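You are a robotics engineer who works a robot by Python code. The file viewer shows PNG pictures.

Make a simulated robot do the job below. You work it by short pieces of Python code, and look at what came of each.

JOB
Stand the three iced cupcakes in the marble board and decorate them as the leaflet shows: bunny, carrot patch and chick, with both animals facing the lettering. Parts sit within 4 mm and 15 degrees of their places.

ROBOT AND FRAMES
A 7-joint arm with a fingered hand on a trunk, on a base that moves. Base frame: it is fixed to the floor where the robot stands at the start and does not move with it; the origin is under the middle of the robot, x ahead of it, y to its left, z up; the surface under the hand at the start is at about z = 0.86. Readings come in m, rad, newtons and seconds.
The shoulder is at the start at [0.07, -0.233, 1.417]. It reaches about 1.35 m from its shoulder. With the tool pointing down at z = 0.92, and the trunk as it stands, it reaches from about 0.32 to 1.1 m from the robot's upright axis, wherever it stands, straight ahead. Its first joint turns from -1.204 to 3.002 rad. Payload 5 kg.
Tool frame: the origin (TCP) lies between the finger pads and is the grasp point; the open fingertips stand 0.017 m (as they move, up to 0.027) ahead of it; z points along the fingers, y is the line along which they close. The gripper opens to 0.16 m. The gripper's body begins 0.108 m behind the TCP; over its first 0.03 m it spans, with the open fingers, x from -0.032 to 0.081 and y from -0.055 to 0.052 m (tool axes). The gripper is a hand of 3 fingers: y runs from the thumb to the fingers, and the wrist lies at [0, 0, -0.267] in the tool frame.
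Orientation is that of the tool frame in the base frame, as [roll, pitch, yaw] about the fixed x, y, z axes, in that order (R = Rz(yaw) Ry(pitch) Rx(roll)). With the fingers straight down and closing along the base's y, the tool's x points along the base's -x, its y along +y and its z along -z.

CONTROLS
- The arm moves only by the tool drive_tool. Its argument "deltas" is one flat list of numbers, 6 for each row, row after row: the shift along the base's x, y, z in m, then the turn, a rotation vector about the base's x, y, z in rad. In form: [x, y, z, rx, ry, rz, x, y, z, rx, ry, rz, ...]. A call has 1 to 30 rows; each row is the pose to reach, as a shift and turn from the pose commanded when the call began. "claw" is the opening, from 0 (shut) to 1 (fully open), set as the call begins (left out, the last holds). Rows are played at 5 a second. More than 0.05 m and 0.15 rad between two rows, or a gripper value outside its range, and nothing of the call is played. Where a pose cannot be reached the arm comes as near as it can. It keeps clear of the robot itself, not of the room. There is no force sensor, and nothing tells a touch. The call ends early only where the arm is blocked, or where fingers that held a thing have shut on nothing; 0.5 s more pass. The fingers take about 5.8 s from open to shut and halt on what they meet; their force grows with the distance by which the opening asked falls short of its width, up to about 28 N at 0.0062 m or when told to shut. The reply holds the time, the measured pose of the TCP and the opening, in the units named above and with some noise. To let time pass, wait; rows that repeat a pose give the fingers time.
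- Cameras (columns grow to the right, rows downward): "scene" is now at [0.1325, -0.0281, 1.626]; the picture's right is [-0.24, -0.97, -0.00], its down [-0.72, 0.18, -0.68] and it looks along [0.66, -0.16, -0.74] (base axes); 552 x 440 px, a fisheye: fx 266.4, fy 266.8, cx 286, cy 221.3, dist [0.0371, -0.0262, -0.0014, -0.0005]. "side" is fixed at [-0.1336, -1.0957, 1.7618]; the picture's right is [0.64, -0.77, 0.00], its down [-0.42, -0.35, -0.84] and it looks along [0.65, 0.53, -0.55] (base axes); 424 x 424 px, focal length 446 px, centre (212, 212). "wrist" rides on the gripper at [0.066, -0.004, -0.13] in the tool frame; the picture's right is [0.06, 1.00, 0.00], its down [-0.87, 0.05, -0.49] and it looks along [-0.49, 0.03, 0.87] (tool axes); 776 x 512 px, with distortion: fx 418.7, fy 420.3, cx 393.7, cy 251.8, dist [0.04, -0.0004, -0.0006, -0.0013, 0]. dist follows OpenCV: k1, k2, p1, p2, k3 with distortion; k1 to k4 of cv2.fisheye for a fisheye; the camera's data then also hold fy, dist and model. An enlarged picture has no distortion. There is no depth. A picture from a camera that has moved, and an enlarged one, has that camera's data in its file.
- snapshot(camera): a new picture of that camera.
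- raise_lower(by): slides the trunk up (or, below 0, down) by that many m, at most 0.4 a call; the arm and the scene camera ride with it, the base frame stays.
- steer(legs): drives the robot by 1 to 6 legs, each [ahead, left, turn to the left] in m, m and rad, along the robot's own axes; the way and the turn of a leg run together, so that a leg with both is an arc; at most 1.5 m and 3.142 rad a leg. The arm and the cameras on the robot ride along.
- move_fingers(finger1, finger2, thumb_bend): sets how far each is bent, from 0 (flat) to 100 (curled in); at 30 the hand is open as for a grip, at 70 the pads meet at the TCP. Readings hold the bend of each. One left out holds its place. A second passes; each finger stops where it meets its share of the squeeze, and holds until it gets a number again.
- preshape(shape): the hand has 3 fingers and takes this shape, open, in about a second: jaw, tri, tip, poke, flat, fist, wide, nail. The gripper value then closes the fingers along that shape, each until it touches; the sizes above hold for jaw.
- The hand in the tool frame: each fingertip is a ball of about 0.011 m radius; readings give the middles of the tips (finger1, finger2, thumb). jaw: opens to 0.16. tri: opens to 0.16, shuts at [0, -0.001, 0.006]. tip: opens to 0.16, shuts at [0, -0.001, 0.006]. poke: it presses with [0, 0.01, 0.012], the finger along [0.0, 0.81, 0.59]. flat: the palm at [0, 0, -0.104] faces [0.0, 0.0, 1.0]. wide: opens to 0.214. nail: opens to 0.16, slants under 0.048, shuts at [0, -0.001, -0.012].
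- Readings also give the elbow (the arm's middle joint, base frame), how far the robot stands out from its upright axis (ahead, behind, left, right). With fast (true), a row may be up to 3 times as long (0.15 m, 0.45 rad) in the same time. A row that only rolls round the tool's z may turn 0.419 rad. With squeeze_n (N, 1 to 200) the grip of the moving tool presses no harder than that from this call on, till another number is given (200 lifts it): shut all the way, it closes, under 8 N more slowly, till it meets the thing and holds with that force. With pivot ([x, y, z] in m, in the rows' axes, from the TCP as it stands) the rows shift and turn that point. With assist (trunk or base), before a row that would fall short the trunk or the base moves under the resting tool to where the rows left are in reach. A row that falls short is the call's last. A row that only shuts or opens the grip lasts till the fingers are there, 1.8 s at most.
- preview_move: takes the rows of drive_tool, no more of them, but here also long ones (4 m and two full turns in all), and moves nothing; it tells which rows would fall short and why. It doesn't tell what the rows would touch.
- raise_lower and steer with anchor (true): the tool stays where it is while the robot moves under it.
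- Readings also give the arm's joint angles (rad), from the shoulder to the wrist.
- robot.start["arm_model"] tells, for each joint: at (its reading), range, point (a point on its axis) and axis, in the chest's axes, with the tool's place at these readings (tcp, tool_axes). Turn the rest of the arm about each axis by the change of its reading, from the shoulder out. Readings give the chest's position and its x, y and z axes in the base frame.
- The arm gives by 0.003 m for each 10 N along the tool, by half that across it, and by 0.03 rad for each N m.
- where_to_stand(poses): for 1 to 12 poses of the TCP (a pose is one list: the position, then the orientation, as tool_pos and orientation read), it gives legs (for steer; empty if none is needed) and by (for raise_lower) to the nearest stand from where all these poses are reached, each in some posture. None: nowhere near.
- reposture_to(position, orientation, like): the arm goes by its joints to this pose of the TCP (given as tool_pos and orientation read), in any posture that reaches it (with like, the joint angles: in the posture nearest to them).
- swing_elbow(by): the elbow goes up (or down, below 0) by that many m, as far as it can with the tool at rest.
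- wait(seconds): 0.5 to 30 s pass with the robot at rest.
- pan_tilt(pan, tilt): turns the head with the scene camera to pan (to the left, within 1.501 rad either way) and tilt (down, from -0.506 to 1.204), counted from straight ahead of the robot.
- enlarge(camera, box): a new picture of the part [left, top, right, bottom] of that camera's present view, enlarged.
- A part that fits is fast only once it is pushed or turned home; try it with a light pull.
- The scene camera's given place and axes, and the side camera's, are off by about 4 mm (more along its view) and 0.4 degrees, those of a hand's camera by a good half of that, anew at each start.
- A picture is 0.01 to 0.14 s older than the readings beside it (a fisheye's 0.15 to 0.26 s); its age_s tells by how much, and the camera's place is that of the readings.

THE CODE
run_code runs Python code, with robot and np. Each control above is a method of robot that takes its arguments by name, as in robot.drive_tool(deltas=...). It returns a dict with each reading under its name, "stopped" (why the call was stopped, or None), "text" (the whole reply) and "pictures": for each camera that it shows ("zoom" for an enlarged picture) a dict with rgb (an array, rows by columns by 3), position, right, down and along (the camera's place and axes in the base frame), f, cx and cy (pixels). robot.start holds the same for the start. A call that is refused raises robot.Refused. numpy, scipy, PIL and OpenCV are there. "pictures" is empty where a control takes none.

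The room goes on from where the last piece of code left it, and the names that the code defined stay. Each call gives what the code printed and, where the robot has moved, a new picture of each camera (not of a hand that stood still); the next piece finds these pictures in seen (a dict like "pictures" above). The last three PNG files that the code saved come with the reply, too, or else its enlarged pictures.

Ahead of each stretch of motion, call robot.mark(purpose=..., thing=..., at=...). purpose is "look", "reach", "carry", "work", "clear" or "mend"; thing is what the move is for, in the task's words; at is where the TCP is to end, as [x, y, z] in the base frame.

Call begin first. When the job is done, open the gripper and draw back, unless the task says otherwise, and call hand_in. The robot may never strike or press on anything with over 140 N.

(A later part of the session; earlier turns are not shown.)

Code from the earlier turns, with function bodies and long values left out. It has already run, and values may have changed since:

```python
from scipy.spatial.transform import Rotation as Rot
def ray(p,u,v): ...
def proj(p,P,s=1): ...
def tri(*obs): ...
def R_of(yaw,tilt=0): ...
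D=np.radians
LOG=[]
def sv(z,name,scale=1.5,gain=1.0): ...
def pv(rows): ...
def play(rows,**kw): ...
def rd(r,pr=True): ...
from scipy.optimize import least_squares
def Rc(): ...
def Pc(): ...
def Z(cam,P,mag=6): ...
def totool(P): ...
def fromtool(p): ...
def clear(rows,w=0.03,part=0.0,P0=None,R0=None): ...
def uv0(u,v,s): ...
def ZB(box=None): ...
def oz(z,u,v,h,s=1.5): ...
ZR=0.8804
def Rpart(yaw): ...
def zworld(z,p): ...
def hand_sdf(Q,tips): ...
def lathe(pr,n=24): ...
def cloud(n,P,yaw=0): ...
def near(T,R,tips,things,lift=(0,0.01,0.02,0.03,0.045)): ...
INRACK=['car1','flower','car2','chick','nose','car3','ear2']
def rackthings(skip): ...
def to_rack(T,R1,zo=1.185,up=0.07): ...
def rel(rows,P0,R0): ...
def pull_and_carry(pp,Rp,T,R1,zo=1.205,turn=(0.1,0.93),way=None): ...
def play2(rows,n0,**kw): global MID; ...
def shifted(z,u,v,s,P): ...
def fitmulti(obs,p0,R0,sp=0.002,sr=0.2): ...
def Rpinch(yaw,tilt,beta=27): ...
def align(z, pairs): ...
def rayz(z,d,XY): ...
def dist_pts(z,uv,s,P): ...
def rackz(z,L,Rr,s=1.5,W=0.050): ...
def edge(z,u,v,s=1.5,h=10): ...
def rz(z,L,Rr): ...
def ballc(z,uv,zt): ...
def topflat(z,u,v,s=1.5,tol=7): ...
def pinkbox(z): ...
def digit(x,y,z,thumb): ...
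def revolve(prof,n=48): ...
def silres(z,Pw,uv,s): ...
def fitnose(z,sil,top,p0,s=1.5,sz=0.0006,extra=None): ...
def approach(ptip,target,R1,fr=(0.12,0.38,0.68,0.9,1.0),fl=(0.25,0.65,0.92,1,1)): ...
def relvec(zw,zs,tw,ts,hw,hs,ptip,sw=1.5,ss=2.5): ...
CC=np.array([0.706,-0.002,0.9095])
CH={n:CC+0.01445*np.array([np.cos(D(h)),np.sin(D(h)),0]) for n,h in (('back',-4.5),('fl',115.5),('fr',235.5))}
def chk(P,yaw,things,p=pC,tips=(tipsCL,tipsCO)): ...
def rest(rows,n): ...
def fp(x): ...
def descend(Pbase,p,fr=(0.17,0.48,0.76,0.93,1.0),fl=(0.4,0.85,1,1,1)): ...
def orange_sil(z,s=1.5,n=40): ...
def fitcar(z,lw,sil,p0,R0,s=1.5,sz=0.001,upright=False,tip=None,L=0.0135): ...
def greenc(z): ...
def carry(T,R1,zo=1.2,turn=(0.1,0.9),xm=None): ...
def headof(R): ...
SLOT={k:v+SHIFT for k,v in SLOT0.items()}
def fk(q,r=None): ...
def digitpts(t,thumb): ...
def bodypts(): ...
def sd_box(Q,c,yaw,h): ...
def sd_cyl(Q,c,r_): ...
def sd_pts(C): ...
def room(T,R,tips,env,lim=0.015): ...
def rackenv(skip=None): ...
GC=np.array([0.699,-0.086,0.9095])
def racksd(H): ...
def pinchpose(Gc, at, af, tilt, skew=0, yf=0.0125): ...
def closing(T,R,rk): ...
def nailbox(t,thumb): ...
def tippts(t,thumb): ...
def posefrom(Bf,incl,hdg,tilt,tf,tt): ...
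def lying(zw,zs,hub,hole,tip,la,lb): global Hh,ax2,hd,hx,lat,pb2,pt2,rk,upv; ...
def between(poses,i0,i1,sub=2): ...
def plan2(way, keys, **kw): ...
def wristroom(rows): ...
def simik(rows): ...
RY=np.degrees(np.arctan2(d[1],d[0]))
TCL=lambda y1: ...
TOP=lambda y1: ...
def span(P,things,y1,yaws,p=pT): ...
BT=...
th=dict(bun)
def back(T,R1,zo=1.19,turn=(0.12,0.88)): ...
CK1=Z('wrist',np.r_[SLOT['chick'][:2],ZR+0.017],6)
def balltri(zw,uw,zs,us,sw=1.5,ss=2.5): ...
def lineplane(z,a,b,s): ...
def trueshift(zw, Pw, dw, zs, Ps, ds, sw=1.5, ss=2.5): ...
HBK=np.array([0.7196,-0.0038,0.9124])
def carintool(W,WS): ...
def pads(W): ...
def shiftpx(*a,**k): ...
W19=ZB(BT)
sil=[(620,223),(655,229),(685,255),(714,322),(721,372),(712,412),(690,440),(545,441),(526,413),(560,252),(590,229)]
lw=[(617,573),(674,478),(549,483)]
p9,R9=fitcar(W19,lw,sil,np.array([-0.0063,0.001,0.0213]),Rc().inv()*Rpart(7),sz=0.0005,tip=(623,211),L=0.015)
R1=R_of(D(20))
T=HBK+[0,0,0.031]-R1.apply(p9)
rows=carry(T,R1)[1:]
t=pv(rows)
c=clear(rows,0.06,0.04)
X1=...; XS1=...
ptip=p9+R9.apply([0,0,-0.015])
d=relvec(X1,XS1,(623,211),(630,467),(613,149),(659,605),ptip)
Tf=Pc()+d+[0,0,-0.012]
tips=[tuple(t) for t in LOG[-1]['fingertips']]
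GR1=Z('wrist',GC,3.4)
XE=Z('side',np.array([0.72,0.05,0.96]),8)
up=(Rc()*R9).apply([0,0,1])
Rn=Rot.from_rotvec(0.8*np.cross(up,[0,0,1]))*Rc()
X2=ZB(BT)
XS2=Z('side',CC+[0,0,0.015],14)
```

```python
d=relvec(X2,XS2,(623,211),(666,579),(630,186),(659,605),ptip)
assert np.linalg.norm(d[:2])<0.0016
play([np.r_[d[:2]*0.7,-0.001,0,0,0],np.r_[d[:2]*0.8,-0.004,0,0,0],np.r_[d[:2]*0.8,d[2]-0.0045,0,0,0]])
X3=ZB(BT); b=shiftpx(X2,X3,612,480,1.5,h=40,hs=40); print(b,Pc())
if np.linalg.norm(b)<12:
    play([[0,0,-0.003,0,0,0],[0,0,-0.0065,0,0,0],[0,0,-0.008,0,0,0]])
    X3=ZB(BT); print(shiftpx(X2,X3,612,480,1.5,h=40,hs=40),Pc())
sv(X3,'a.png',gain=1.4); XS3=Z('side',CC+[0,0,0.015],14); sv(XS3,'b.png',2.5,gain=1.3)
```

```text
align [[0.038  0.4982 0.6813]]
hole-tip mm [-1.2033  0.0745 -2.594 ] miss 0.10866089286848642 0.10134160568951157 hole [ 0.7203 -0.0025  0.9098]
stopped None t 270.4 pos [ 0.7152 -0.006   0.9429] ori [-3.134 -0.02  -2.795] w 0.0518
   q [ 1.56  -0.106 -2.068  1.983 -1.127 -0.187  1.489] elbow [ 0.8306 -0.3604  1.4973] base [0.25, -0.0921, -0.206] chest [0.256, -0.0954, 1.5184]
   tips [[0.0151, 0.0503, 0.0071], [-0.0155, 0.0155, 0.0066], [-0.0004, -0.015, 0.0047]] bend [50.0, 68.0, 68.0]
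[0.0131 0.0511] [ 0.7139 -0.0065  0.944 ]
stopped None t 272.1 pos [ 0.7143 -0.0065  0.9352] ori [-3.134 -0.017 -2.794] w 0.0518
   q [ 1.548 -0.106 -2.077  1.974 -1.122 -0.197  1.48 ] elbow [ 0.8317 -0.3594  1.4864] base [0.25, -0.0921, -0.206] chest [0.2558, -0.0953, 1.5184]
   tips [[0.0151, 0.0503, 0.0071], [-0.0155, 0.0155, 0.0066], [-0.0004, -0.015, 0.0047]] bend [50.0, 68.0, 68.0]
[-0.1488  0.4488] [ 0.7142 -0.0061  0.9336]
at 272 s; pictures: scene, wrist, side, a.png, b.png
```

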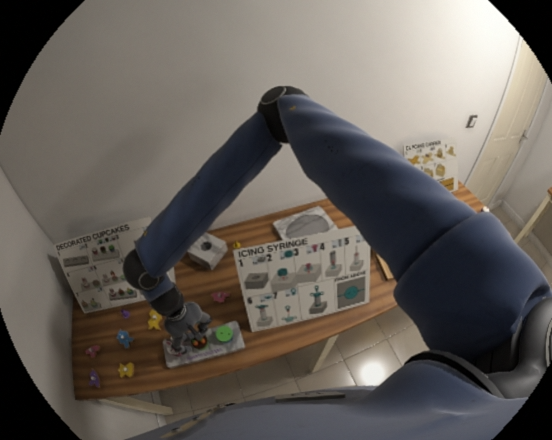

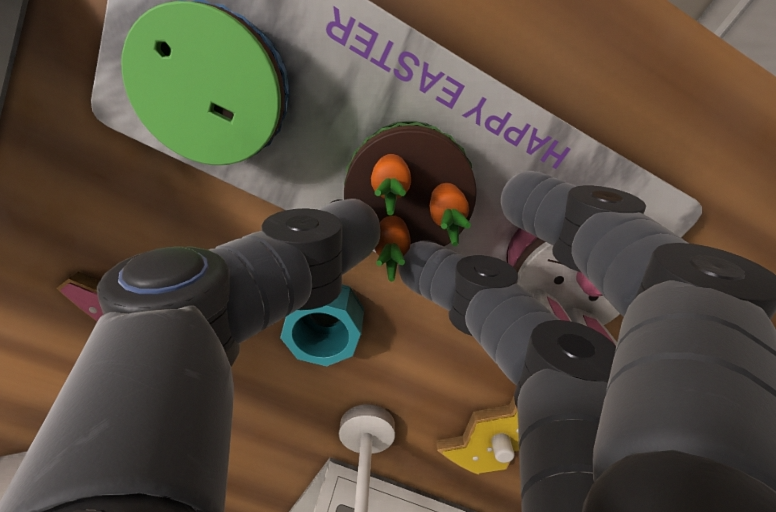

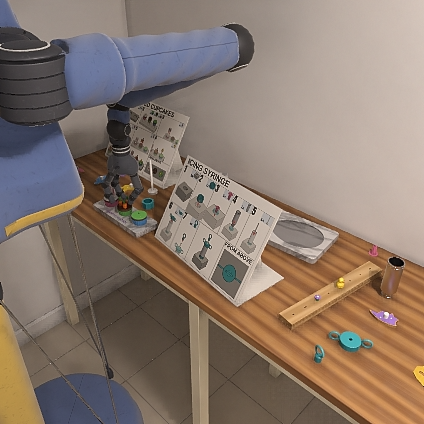

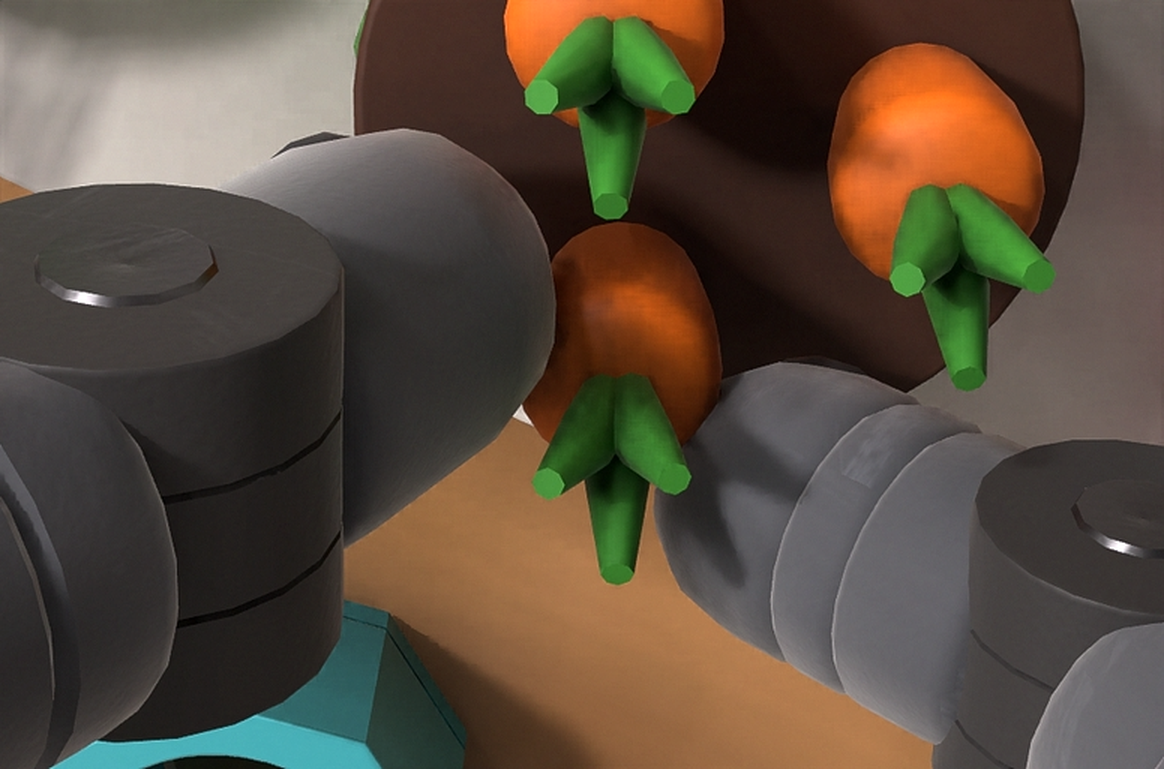

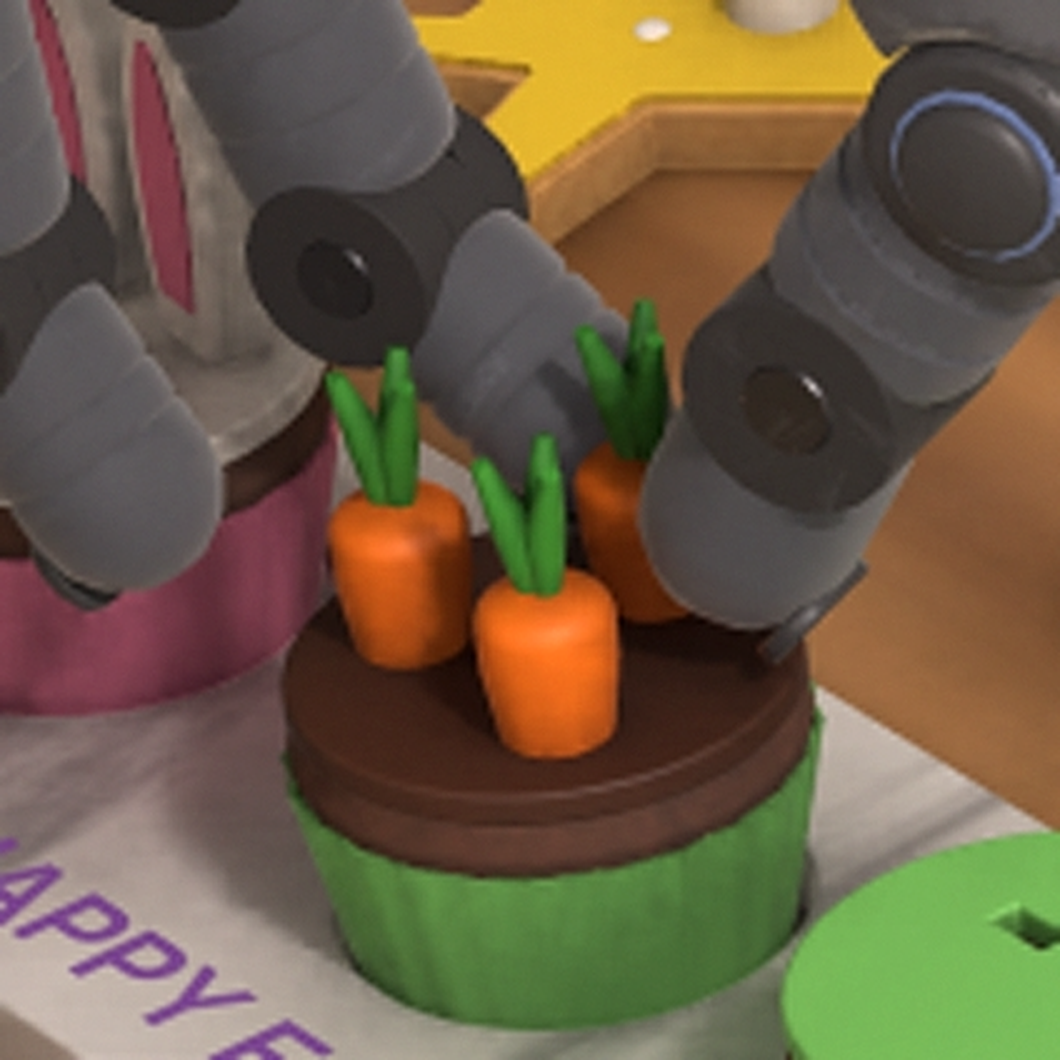

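```python
robot.mark(purpose='clear',thing='carrot',at=list(map(float,Pc()+[0,0,0.05])))
r=rd(robot.move_fingers(finger2=64.5,thumb_bend=64.8)); print(r['fingertips'],r['bend'])
X4=ZB(BT); sv(X4,'a.png',gain=1.4); XS4=Z('side',CC+[0,0,0.015],14); sv(XS4,'b.png',2.5,gain=1.3)
CKS=Z('side',np.r_[SLOT['chick'][:2],ZR+0.017],20); sv(CKS,'c.png',2.5)
GR2=Z('wrist',GC,2.8)
```

```text
stopped None t 273.4 pos [ 0.7143 -0.0065  0.9352] ori [-3.134 -0.017 -2.794] w 0.0575
   q [ 1.548 -0.106 -2.077  1.974 -1.122 -0.197  1.48 ] elbow [ 0.8317 -0.3594  1.4864] base [0.25, -0.0921, -0.206] chest [0.2559, -0.0953, 1.5184]
[[0.0151, 0.0503, 0.0071], [-0.0148, 0.02, 0.0077], [0.0002, -0.0212, 0.0051]] [50.0, 65.0, 66.0]
at 273 s; pictures: scene, wrist, side, a.png, b.png, c.png
```

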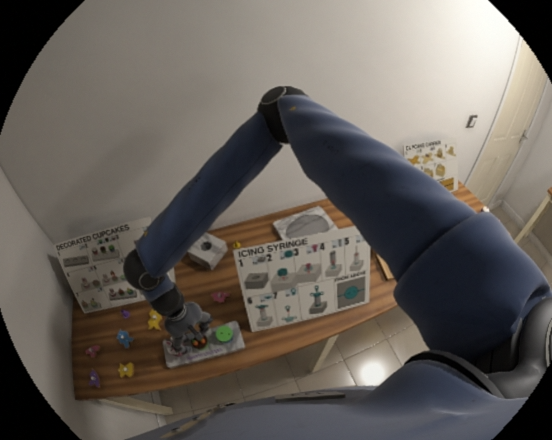

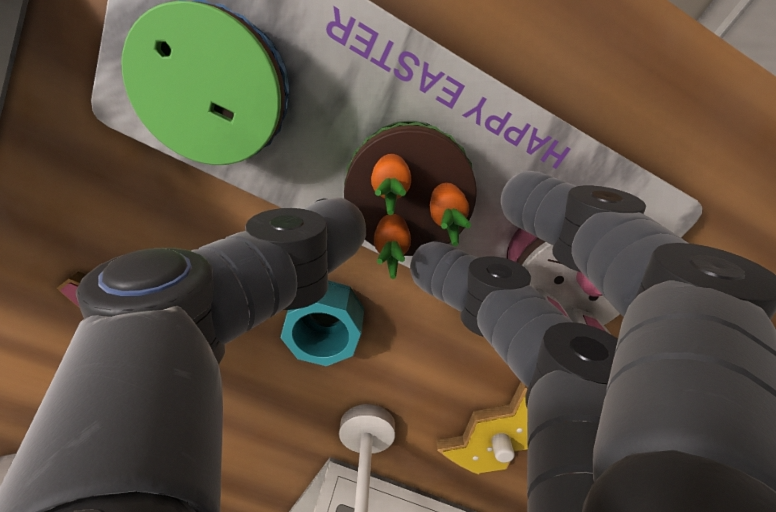

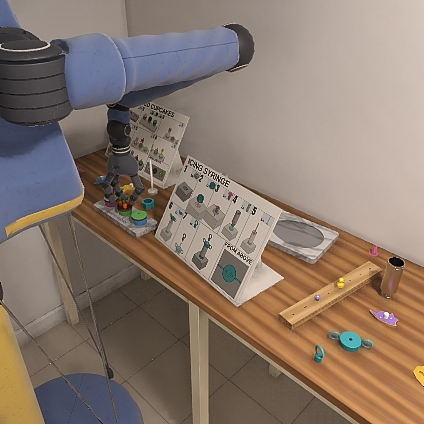

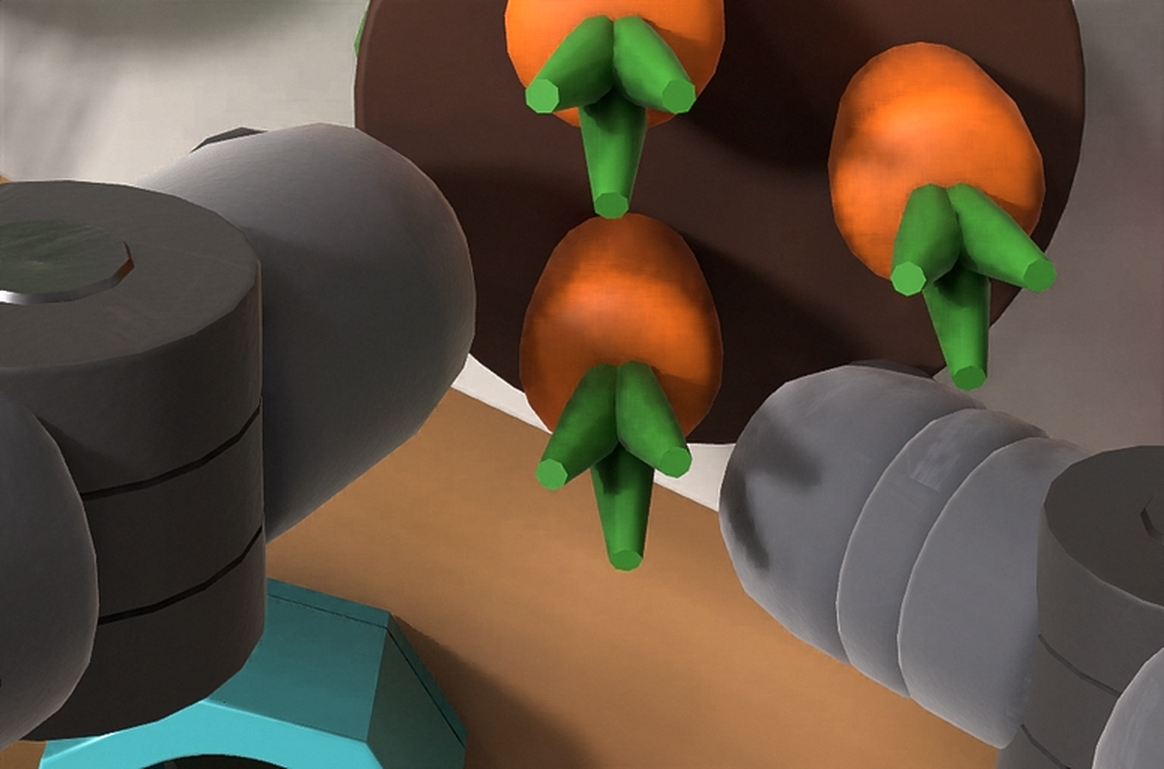

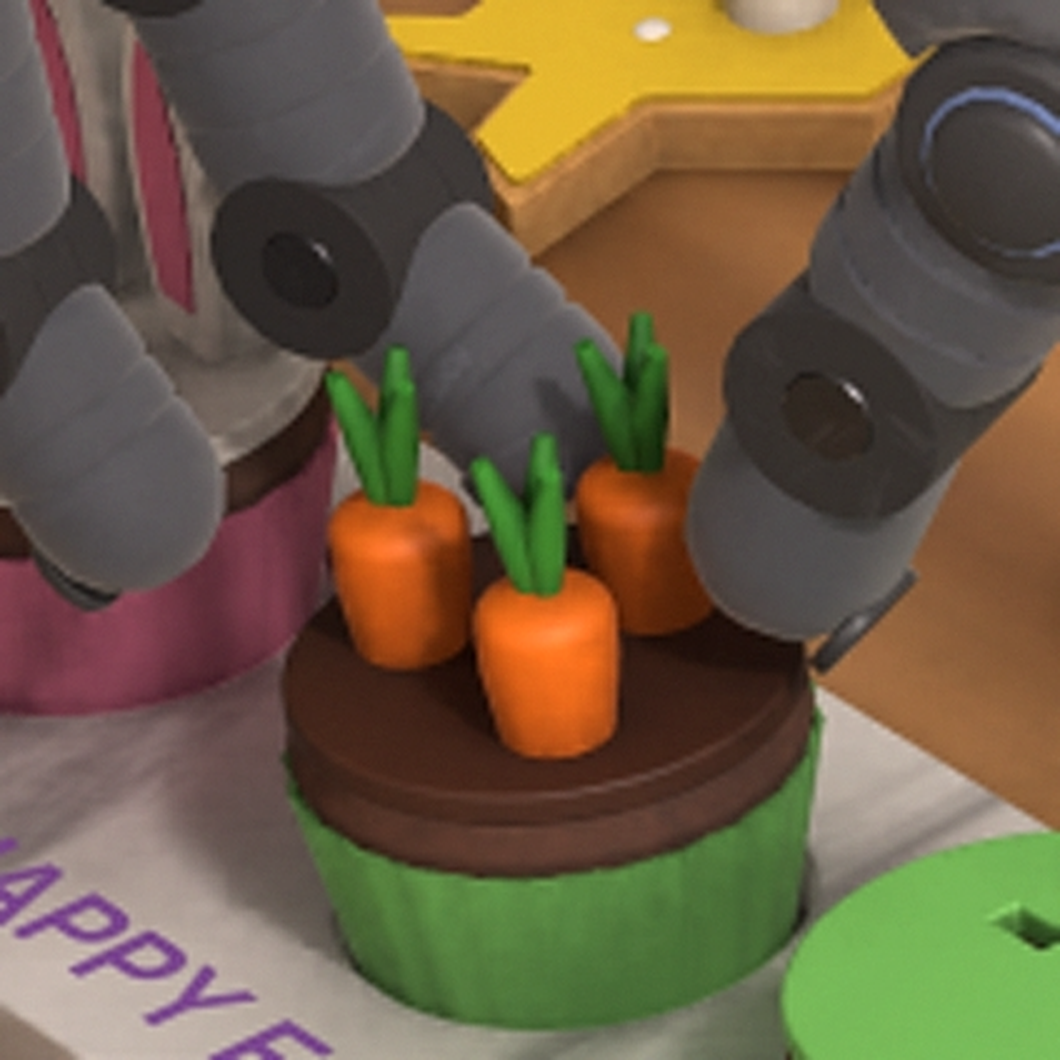

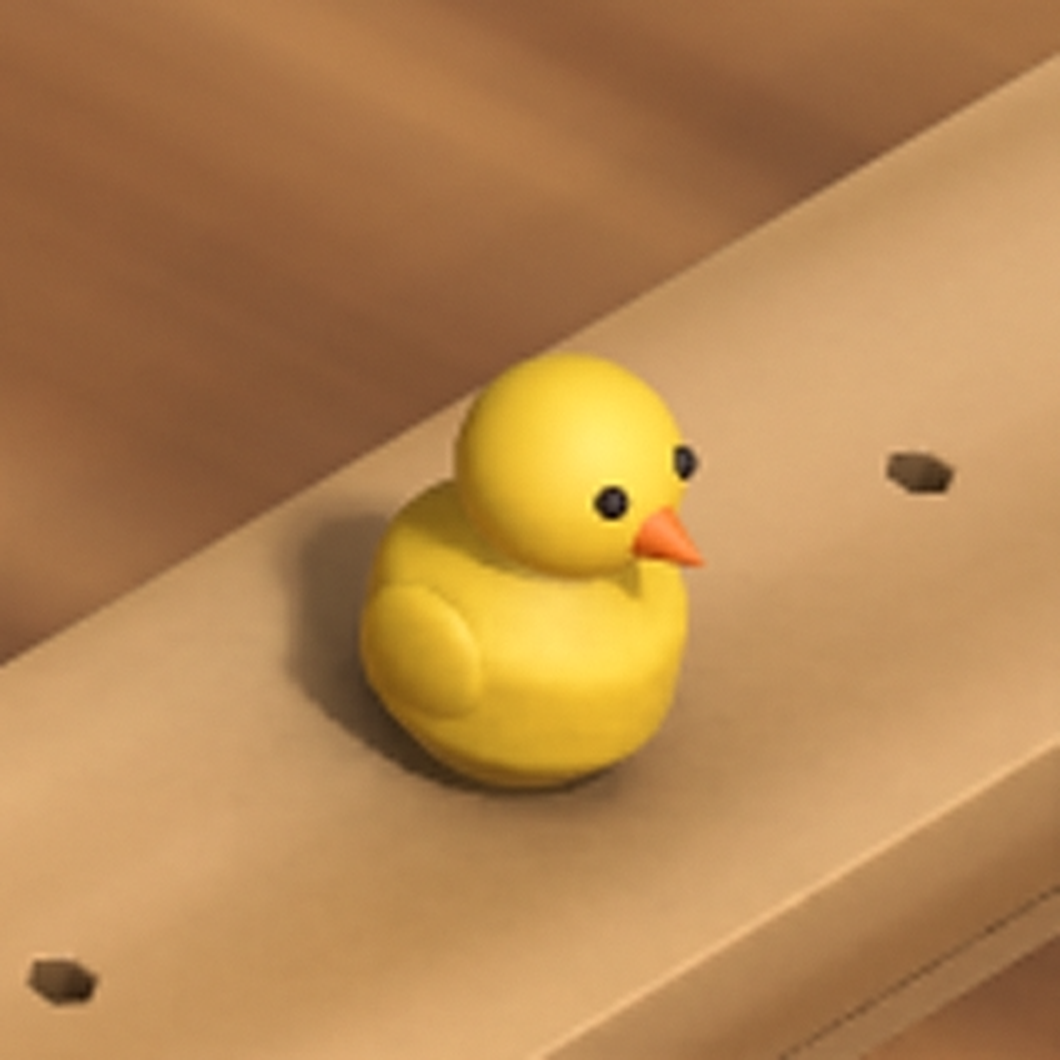

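```python
NH=oz(CK1,395,756,0.8806); print(NH)
zs=align(CKS,[(NH,ray(CKS,920/2.5,472/2.5)[1])])
F={}
for n,w,s in (('beak',(305,380),(704,565)),('eyeR',(423,397),(611,502)),('eyeL',(387,511),(682,462))):
    F[n],e=tri((CK1,*w,1.5),(zs,*s,2.5)); print(n,F[n],e*1000)
hw=[(527,288),(620,310),(680,385),(693,460),(660,548),(580,601),(490,603),(410,553),(376,455)]; hs_=[(570,352),(640,377),(680,435),(455,460),(485,390),(490,545),(570,577)]
F['head'],r_,e=balltri(CK1,hw,zs,hs_); print(F['head'],r_,e)
bw=[(570,56),(490,72),(420,125),(380,205),(367,295),(385,360),(778,195),(784,260),(772,345),(745,405),(700,445)]
bs=[(450,482),(395,515),(372,570),(420,745),(470,780),(530,789),(590,775),(640,745),(675,685),(689,610),(680,570)]
def prof(x): return np.array([[0,0],[x[2],0],[x[3],x[4]],[x[5],x[6]],[x[7],x[8]],[0,x[8]+0.5]])/1000
def f(x):
    M=revolve(prof(x))+np.r_[F['head'][:2]+x[:2]/1000,0.8806]
    return np.r_[silres(CK1,M,bw,1.5),silres(zs,M,bs,2.5),0.3*(x[2:]-[7,10.5,5,11,13,7,19])]
o=least_squares(f,[0,2,7,10.5,5,11,13,7,19],diff_step=1e-3,jac=lambda x:np.array([(f(x+d)-f(x-d))/0.06 for d in np.eye(9)*0.03]).T); print(o.x,np.abs(o.fun).max())
CB=np.r_[F['head'][:2]+o.x[:2]/1000,0.8806]; KPROF=prof(o.x)
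b=F['beak']-F['head']; print('base',CB,'beak heading',np.degrees(np.arctan2(b[1],b[0])),'eyes',np.degrees(np.arctan2(*(F['eyeL']-F['eyeR'])[[1,0]])))
KF={n:Rpart(RY+90).inv().apply(F[n]-CB) for n in F}; print({n:np.round(v*1000,1) for n,v in KF.items()})
```

```text
[ 0.8842 -0.783   0.8806]
align [[-0.5268  0.8506 -0.3067]]
beak [ 0.8364 -0.7844  0.9053] [0.1614 0.1614]
eyeR [ 0.8336 -0.778   0.9095] [0.0368 0.0368]
eyeL [ 0.8411 -0.7798  0.9092] [0.0647 0.0647]
[ 0.8389 -0.7728  0.9064] [np.float64(7.89), np.float64(7.91)] 0.06375101335352794
[ 0.4777  0.961   6.6318 10.9379  6.0146 10.7246 14.014   7.1047 19.0741] 2.625361712567376
base [ 0.8393 -0.7718  0.8806] beak heading -102.06240487999075 eyes -13.739995023817226
{'beak': array([-12.9,  -0.3,  24.7]), 'eyeR': array([-7.4,  4. , 28.9]), 'eyeL': array([-7.3, -3.7, 28.6]), 'head': array([-1.1,  0.2, 25.8])}
at 273 s; pictures: none, as the robot has not moved
```

```python
C4=np.array([oz(GR1,*q,0.9105) for q in [(627,428),(735,478),(718,528),(611,478)]]); HSL=C4.mean(0)
l=(C4[1]-C4[0]+C4[2]-C4[3])/2; w=(C4[3]-C4[0]+C4[2]-C4[1])/2; print(HSL,np.linalg.norm(l),np.linalg.norm(w),np.degrees(np.arctan2(l[1],l[0]))-90)
HFW=oz(GR1,433,213,0.9105); print(HFW, np.degrees(np.arctan2(*(HSL-HFW)[[1,0]]))-np.degrees(np.arctan2(0.0226,0.0104)))
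SLOT['chick']=np.r_[CB[:2]+[0,-0.0012],SLOT['chick'][2:]]
pH=np.array([-0.0066,-0.0003,0.0037])   # head centre in the tool frame
PH=F['head']+[0,-0.0012,0]
R1=R_of(D(102)); T=PH-R1.apply(pH)+[0,0,0.020]
rows=np.vstack([[0,0,0.004,0,0,0],back(T,R1)]); print(len(rows)); print(np.round(rows+np.r_[Pc(),0,0,0],3)[[0,1,2,3,4,5,-4,-3,-2,-1]]); t=pv(rows); print(clear(rows,0.06,0.0))
```

```text
[ 0.7029 -0.0768  0.9105] 0.009041533122626141 0.0044181684801374455 -2.2719874714860566
[ 0.6909 -0.0987  0.9105] -4.090302668412633
28
[[ 0.714 -0.006  0.938  0.     0.     0.   ]
 [ 0.714 -0.006  0.948  0.     0.     0.   ]
 [ 0.714 -0.006  0.978  0.     0.     0.   ]
 [ 0.715 -0.007  1.023  0.     0.     0.   ]
 [ 0.721 -0.015  1.07   0.     0.     0.   ]
 [ 0.731 -0.031  1.115  0.001 -0.     0.038]
 [ 0.839 -0.78   1.023  0.023 -0.002  1.433]
 [ 0.84  -0.781  0.977  0.023 -0.002  1.433]
 [ 0.84  -0.781  0.946  0.023 -0.002  1.433]
 [ 0.84  -0.781  0.93   0.023 -0.002  1.433]]
28 rows: every row is in reach
clearance {'syr': 0.043, 'cupl': 0.218, 'plunger': 0.146, 'barrel': 0.077}
0.043016732623282
at 273 s; pictures: scene, wrist, side
```

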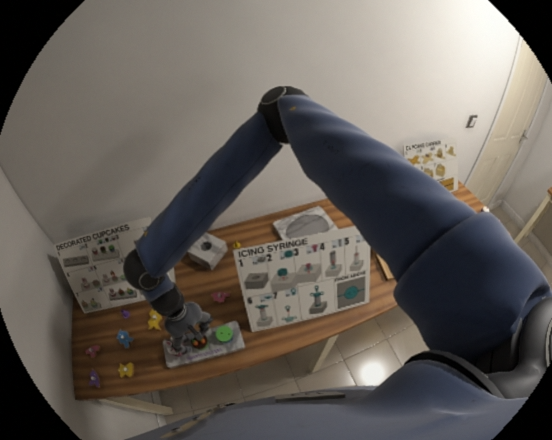

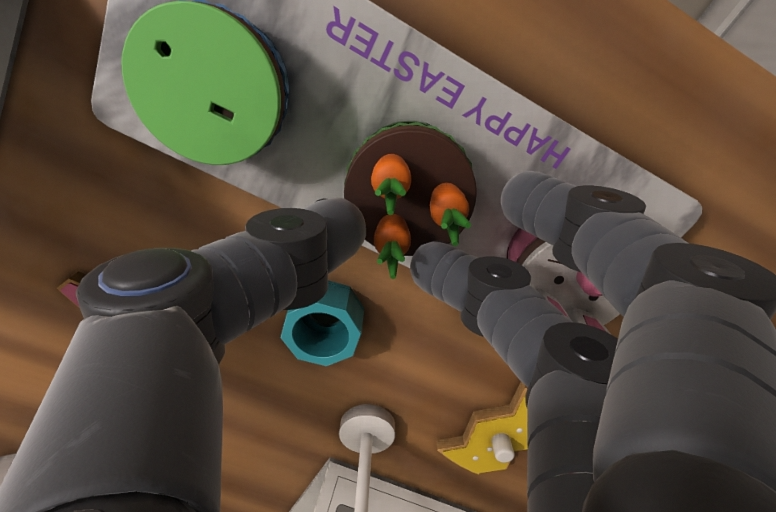

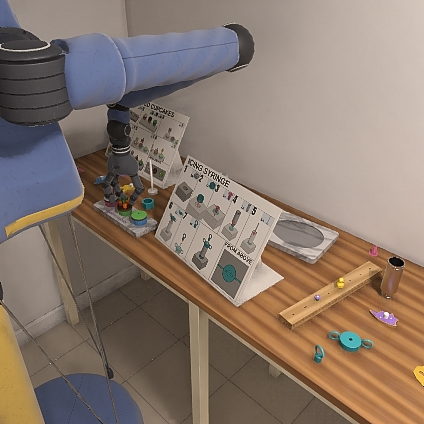

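```python
rows[:4,:3]+=Rc().apply([0,0.001,0])
robot.mark(purpose='reach',thing='chick',at=list(map(float,PH-R1.apply(pH))))
play(rows)
K1=ZB(BT); sv(K1,'a.png'); PKS=np.r_[SLOT['chick'][:2],ZR+0.02]; KS1=Z('side',PKS,10); sv(KS1,'b.png',2.5); XS5=Z('side',CC+[0,0,0.015],14); sv(XS5,'c.png',2,gain=1.3); print(Pc())
```

```text
stopped None t 279.6 pos [ 0.8403 -0.7805  0.9293] ori [-3.139 -0.001 -1.361] w 0.0604
   q [ 1.644  1.026 -2.189  1.599 -1.011  0.016 -1.426] elbow [ 0.484  -0.8557  1.5188] base [0.25, -0.0921, -0.206] chest [0.2538, -0.1015, 1.5182]
   tips [[0.0151, 0.0503, 0.0071], [-0.0147, 0.0217, 0.0074], [-0.0001, -0.0244, 0.0045]] bend [50.0, 64.0, 64.0]
[ 0.8403 -0.7812  0.9294]
at 280 s; pictures: scene, wrist, side, a.png, b.png, c.png
```

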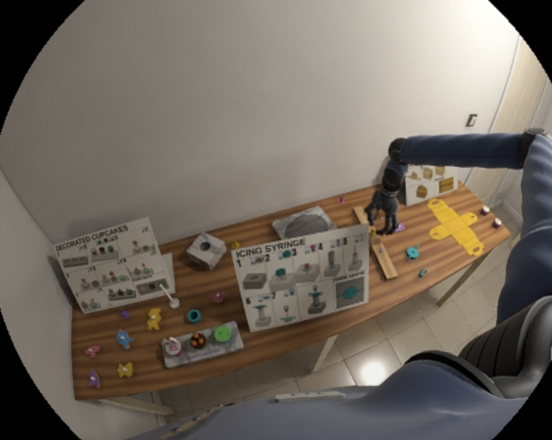

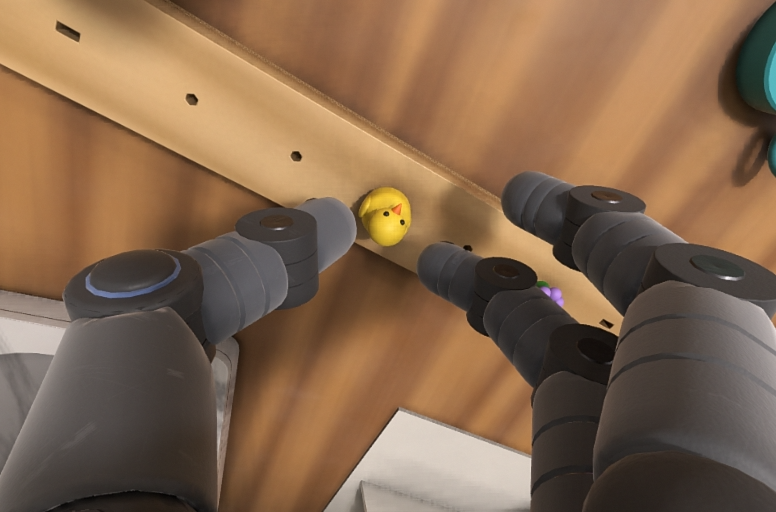

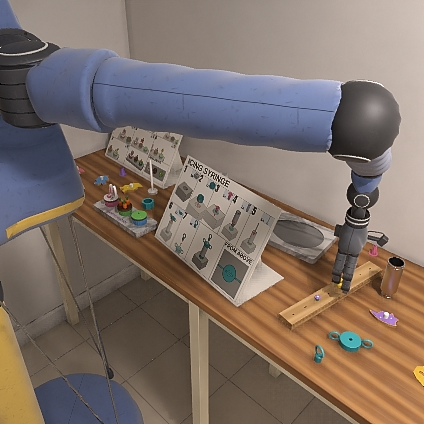

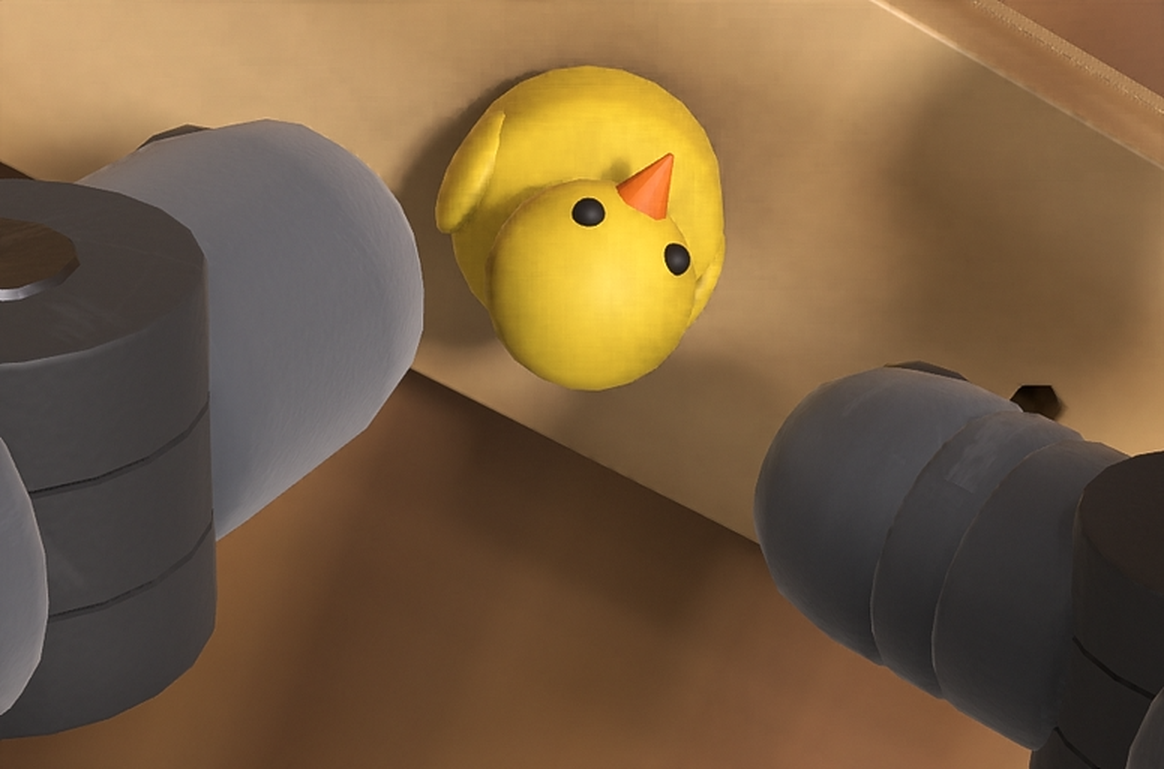

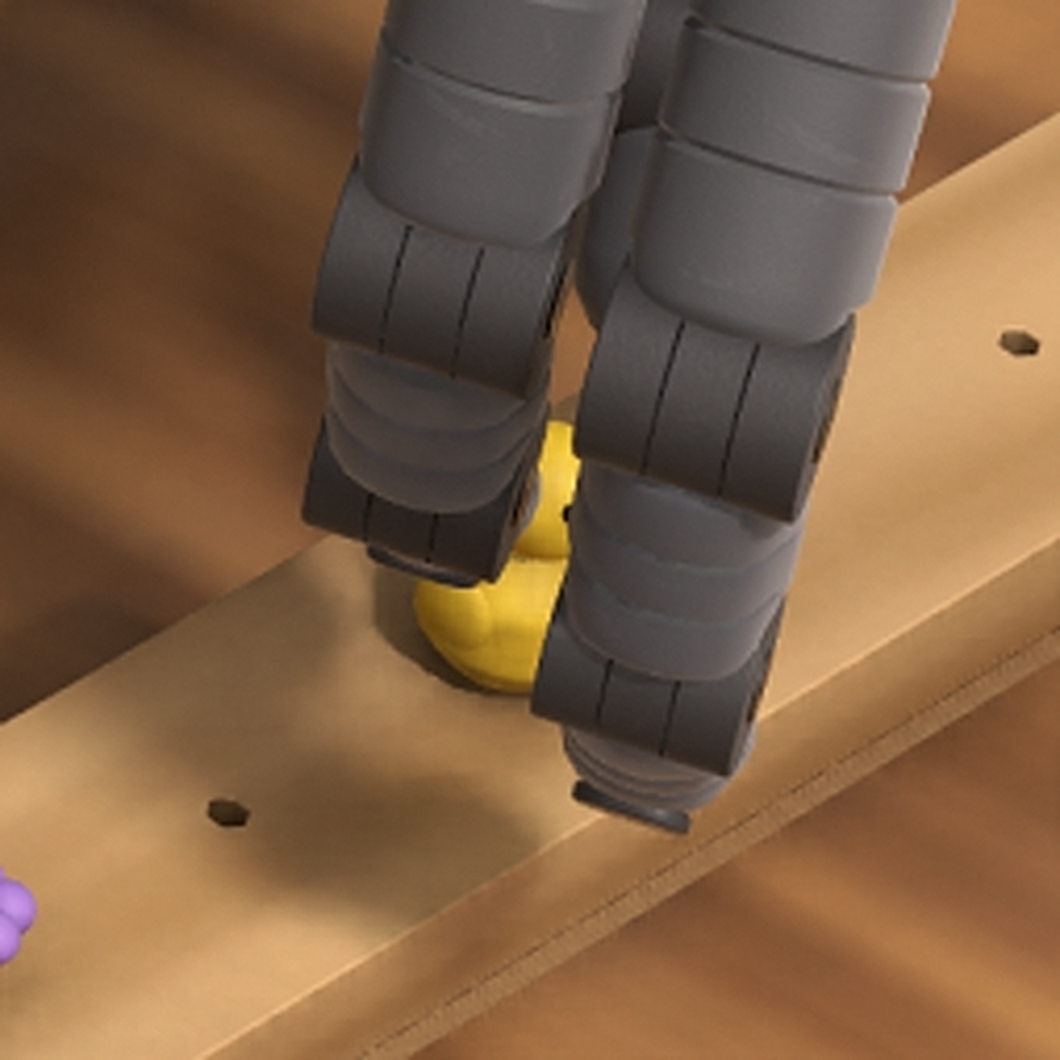

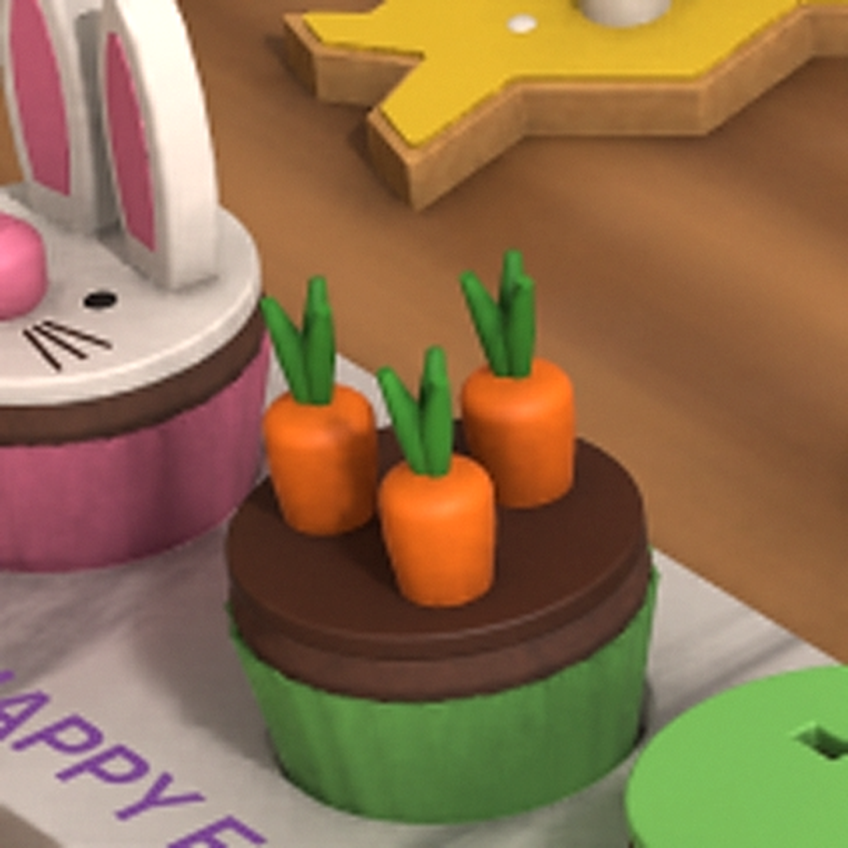

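```python
KF={'beak':np.array([-0.0129,0,0.0247]),'eyeR':np.array([-0.00735,0.00385,0.02875]),'eyeL':np.array([-0.00735,-0.00385,0.02875]),'head':np.array([-0.0011,0,0.0258])}
def fitchick(z,feat,hsil,bsil,p0,R0,s=1.5,sz=0.001,upright=False):
    M=revolve(KPROF); o_=np.array(z['position']); hr=np.array([ray(z,*uv0(*q,s))[1] for q in hsil])
    def f(x):
        R=Rot.from_rotvec(x[3:])*R0; p=p0+x[:3]; H=zworld(z,R.apply(KF['head'])+p)-o_
        e=list(silres(z,zworld(z,R.apply(M)+p),bsil,s))+list((np.linalg.norm(np.cross(hr,H),axis=1)-0.0079)/np.linalg.norm(H)*z['f'])
        for n,q in feat.items(): e+=list(1.5*(proj(z,zworld(z,R.apply(KF[n])+p))-np.array(uv0(*q,s))))
        if upright: e+=list((z['R']*R).apply([0,0,1])[:2]/0.003)
        return np.r_[e,x[2]/sz]
    o=least_squares(f,np.zeros(6),x_scale=[1e-3]*3+[1e-2]*3,jac=lambda x:np.array([(f(x+d)-f(x-d))/(2*d.sum()) for d in np.diag([2e-5]*3+[2e-3]*3)]).T)
    R=Rot.from_rotvec(o.x[3:])*R0; p=p0+o.x[:3]
    print('base',np.round(p*1000,1),'head',np.round((p+R.apply(KF['head']))*1000,1),'up(world)',np.round((z['R']*R).apply([0,0,1]),3),'part yaw',round(headof(z['R']*R),1),'rms',np.sqrt(np.mean(o.fun**2)).round(2)); return p,R
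hsil=[(590,179),(540,191),(503,226),(486,275),(497,335),(535,374),(595,390),(650,371),(686,330),(697,280)]
bsil=[(590,65),(540,73),(500,98),(640,76),(685,106),(713,150),(723,205),(458,265),(475,298)]
feat={'beak':(672,153),'eyeL':(589,212),'eyeR':(677,260)}
for sz,u in ((0.0001,True),(0.01,True),(0.0001,False)):
    pk,Rk=fitchick(K1,feat,hsil,bsil,totool(np.r_[SLOT['chick'][:2],0.8806]),Rc().inv()*Rpart(RY+90),sz=sz,upright=u); print(fromtool(pk))
```

```text
base [-7.5 -1.9 48.9] head [-6.4 -1.5 23.1] up(world) [ 0.001 -0.005  1.   ] part yaw 75.3 rms 1.05
[ 0.8407 -0.7735  0.8805]
base [-8.1 -1.9 50.5] head [-7.1 -1.4 24.7] up(world) [ 0.    -0.003  1.   ] part yaw 75.2 rms 0.73
[ 0.8405 -0.7728  0.8789]
base [-7.6 -1.8 48.8] head [-6.3 -1.5 23.1] up(world) [ 0.006 -0.013  1.   ] part yaw 75.1 rms 0.94
[ 0.8406 -0.7733  0.8805]
at 280 s; pictures: none, as the robot has not moved
```

```python
PH=fromtool([-0.0066,-0.0015,0.0235]); pH=np.array([-0.0068,-0.0003,0.0037])
descend(PH,pH)
K2=ZB(BT); sv(K2,'a.png'); KS2=Z('side',PKS,10); sv(KS2,'b.png',2.5); KC2=Z('scene',PKS,16); sv(KC2,'c.png',2); print(Pc(),totool(PH))
```

```text
descend [  1.2745   0.0861 -19.7962]
stopped None t 281.7 pos [ 0.8415 -0.7797  0.9133] ori [-3.137 -0.001 -1.361] w 0.0604
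   q [ 1.613  1.016 -2.187  1.58  -0.986  0.01  -1.431] elbow [ 0.4861 -0.855   1.5105] base [0.25, -0.0921, -0.206] chest [0.2539, -0.1018, 1.5182]
   tips [[0.0151, 0.0503, 0.0071], [-0.0147, 0.0217, 0.0074], [-0.0001, -0.0244, 0.0045]] bend [50.0, 64.0, 64.0]
[ 0.8416 -0.7799  0.9116] [-0.0055  0.      0.0057]
at 282 s; pictures: scene, wrist, side, a.png, b.png, c.png
```

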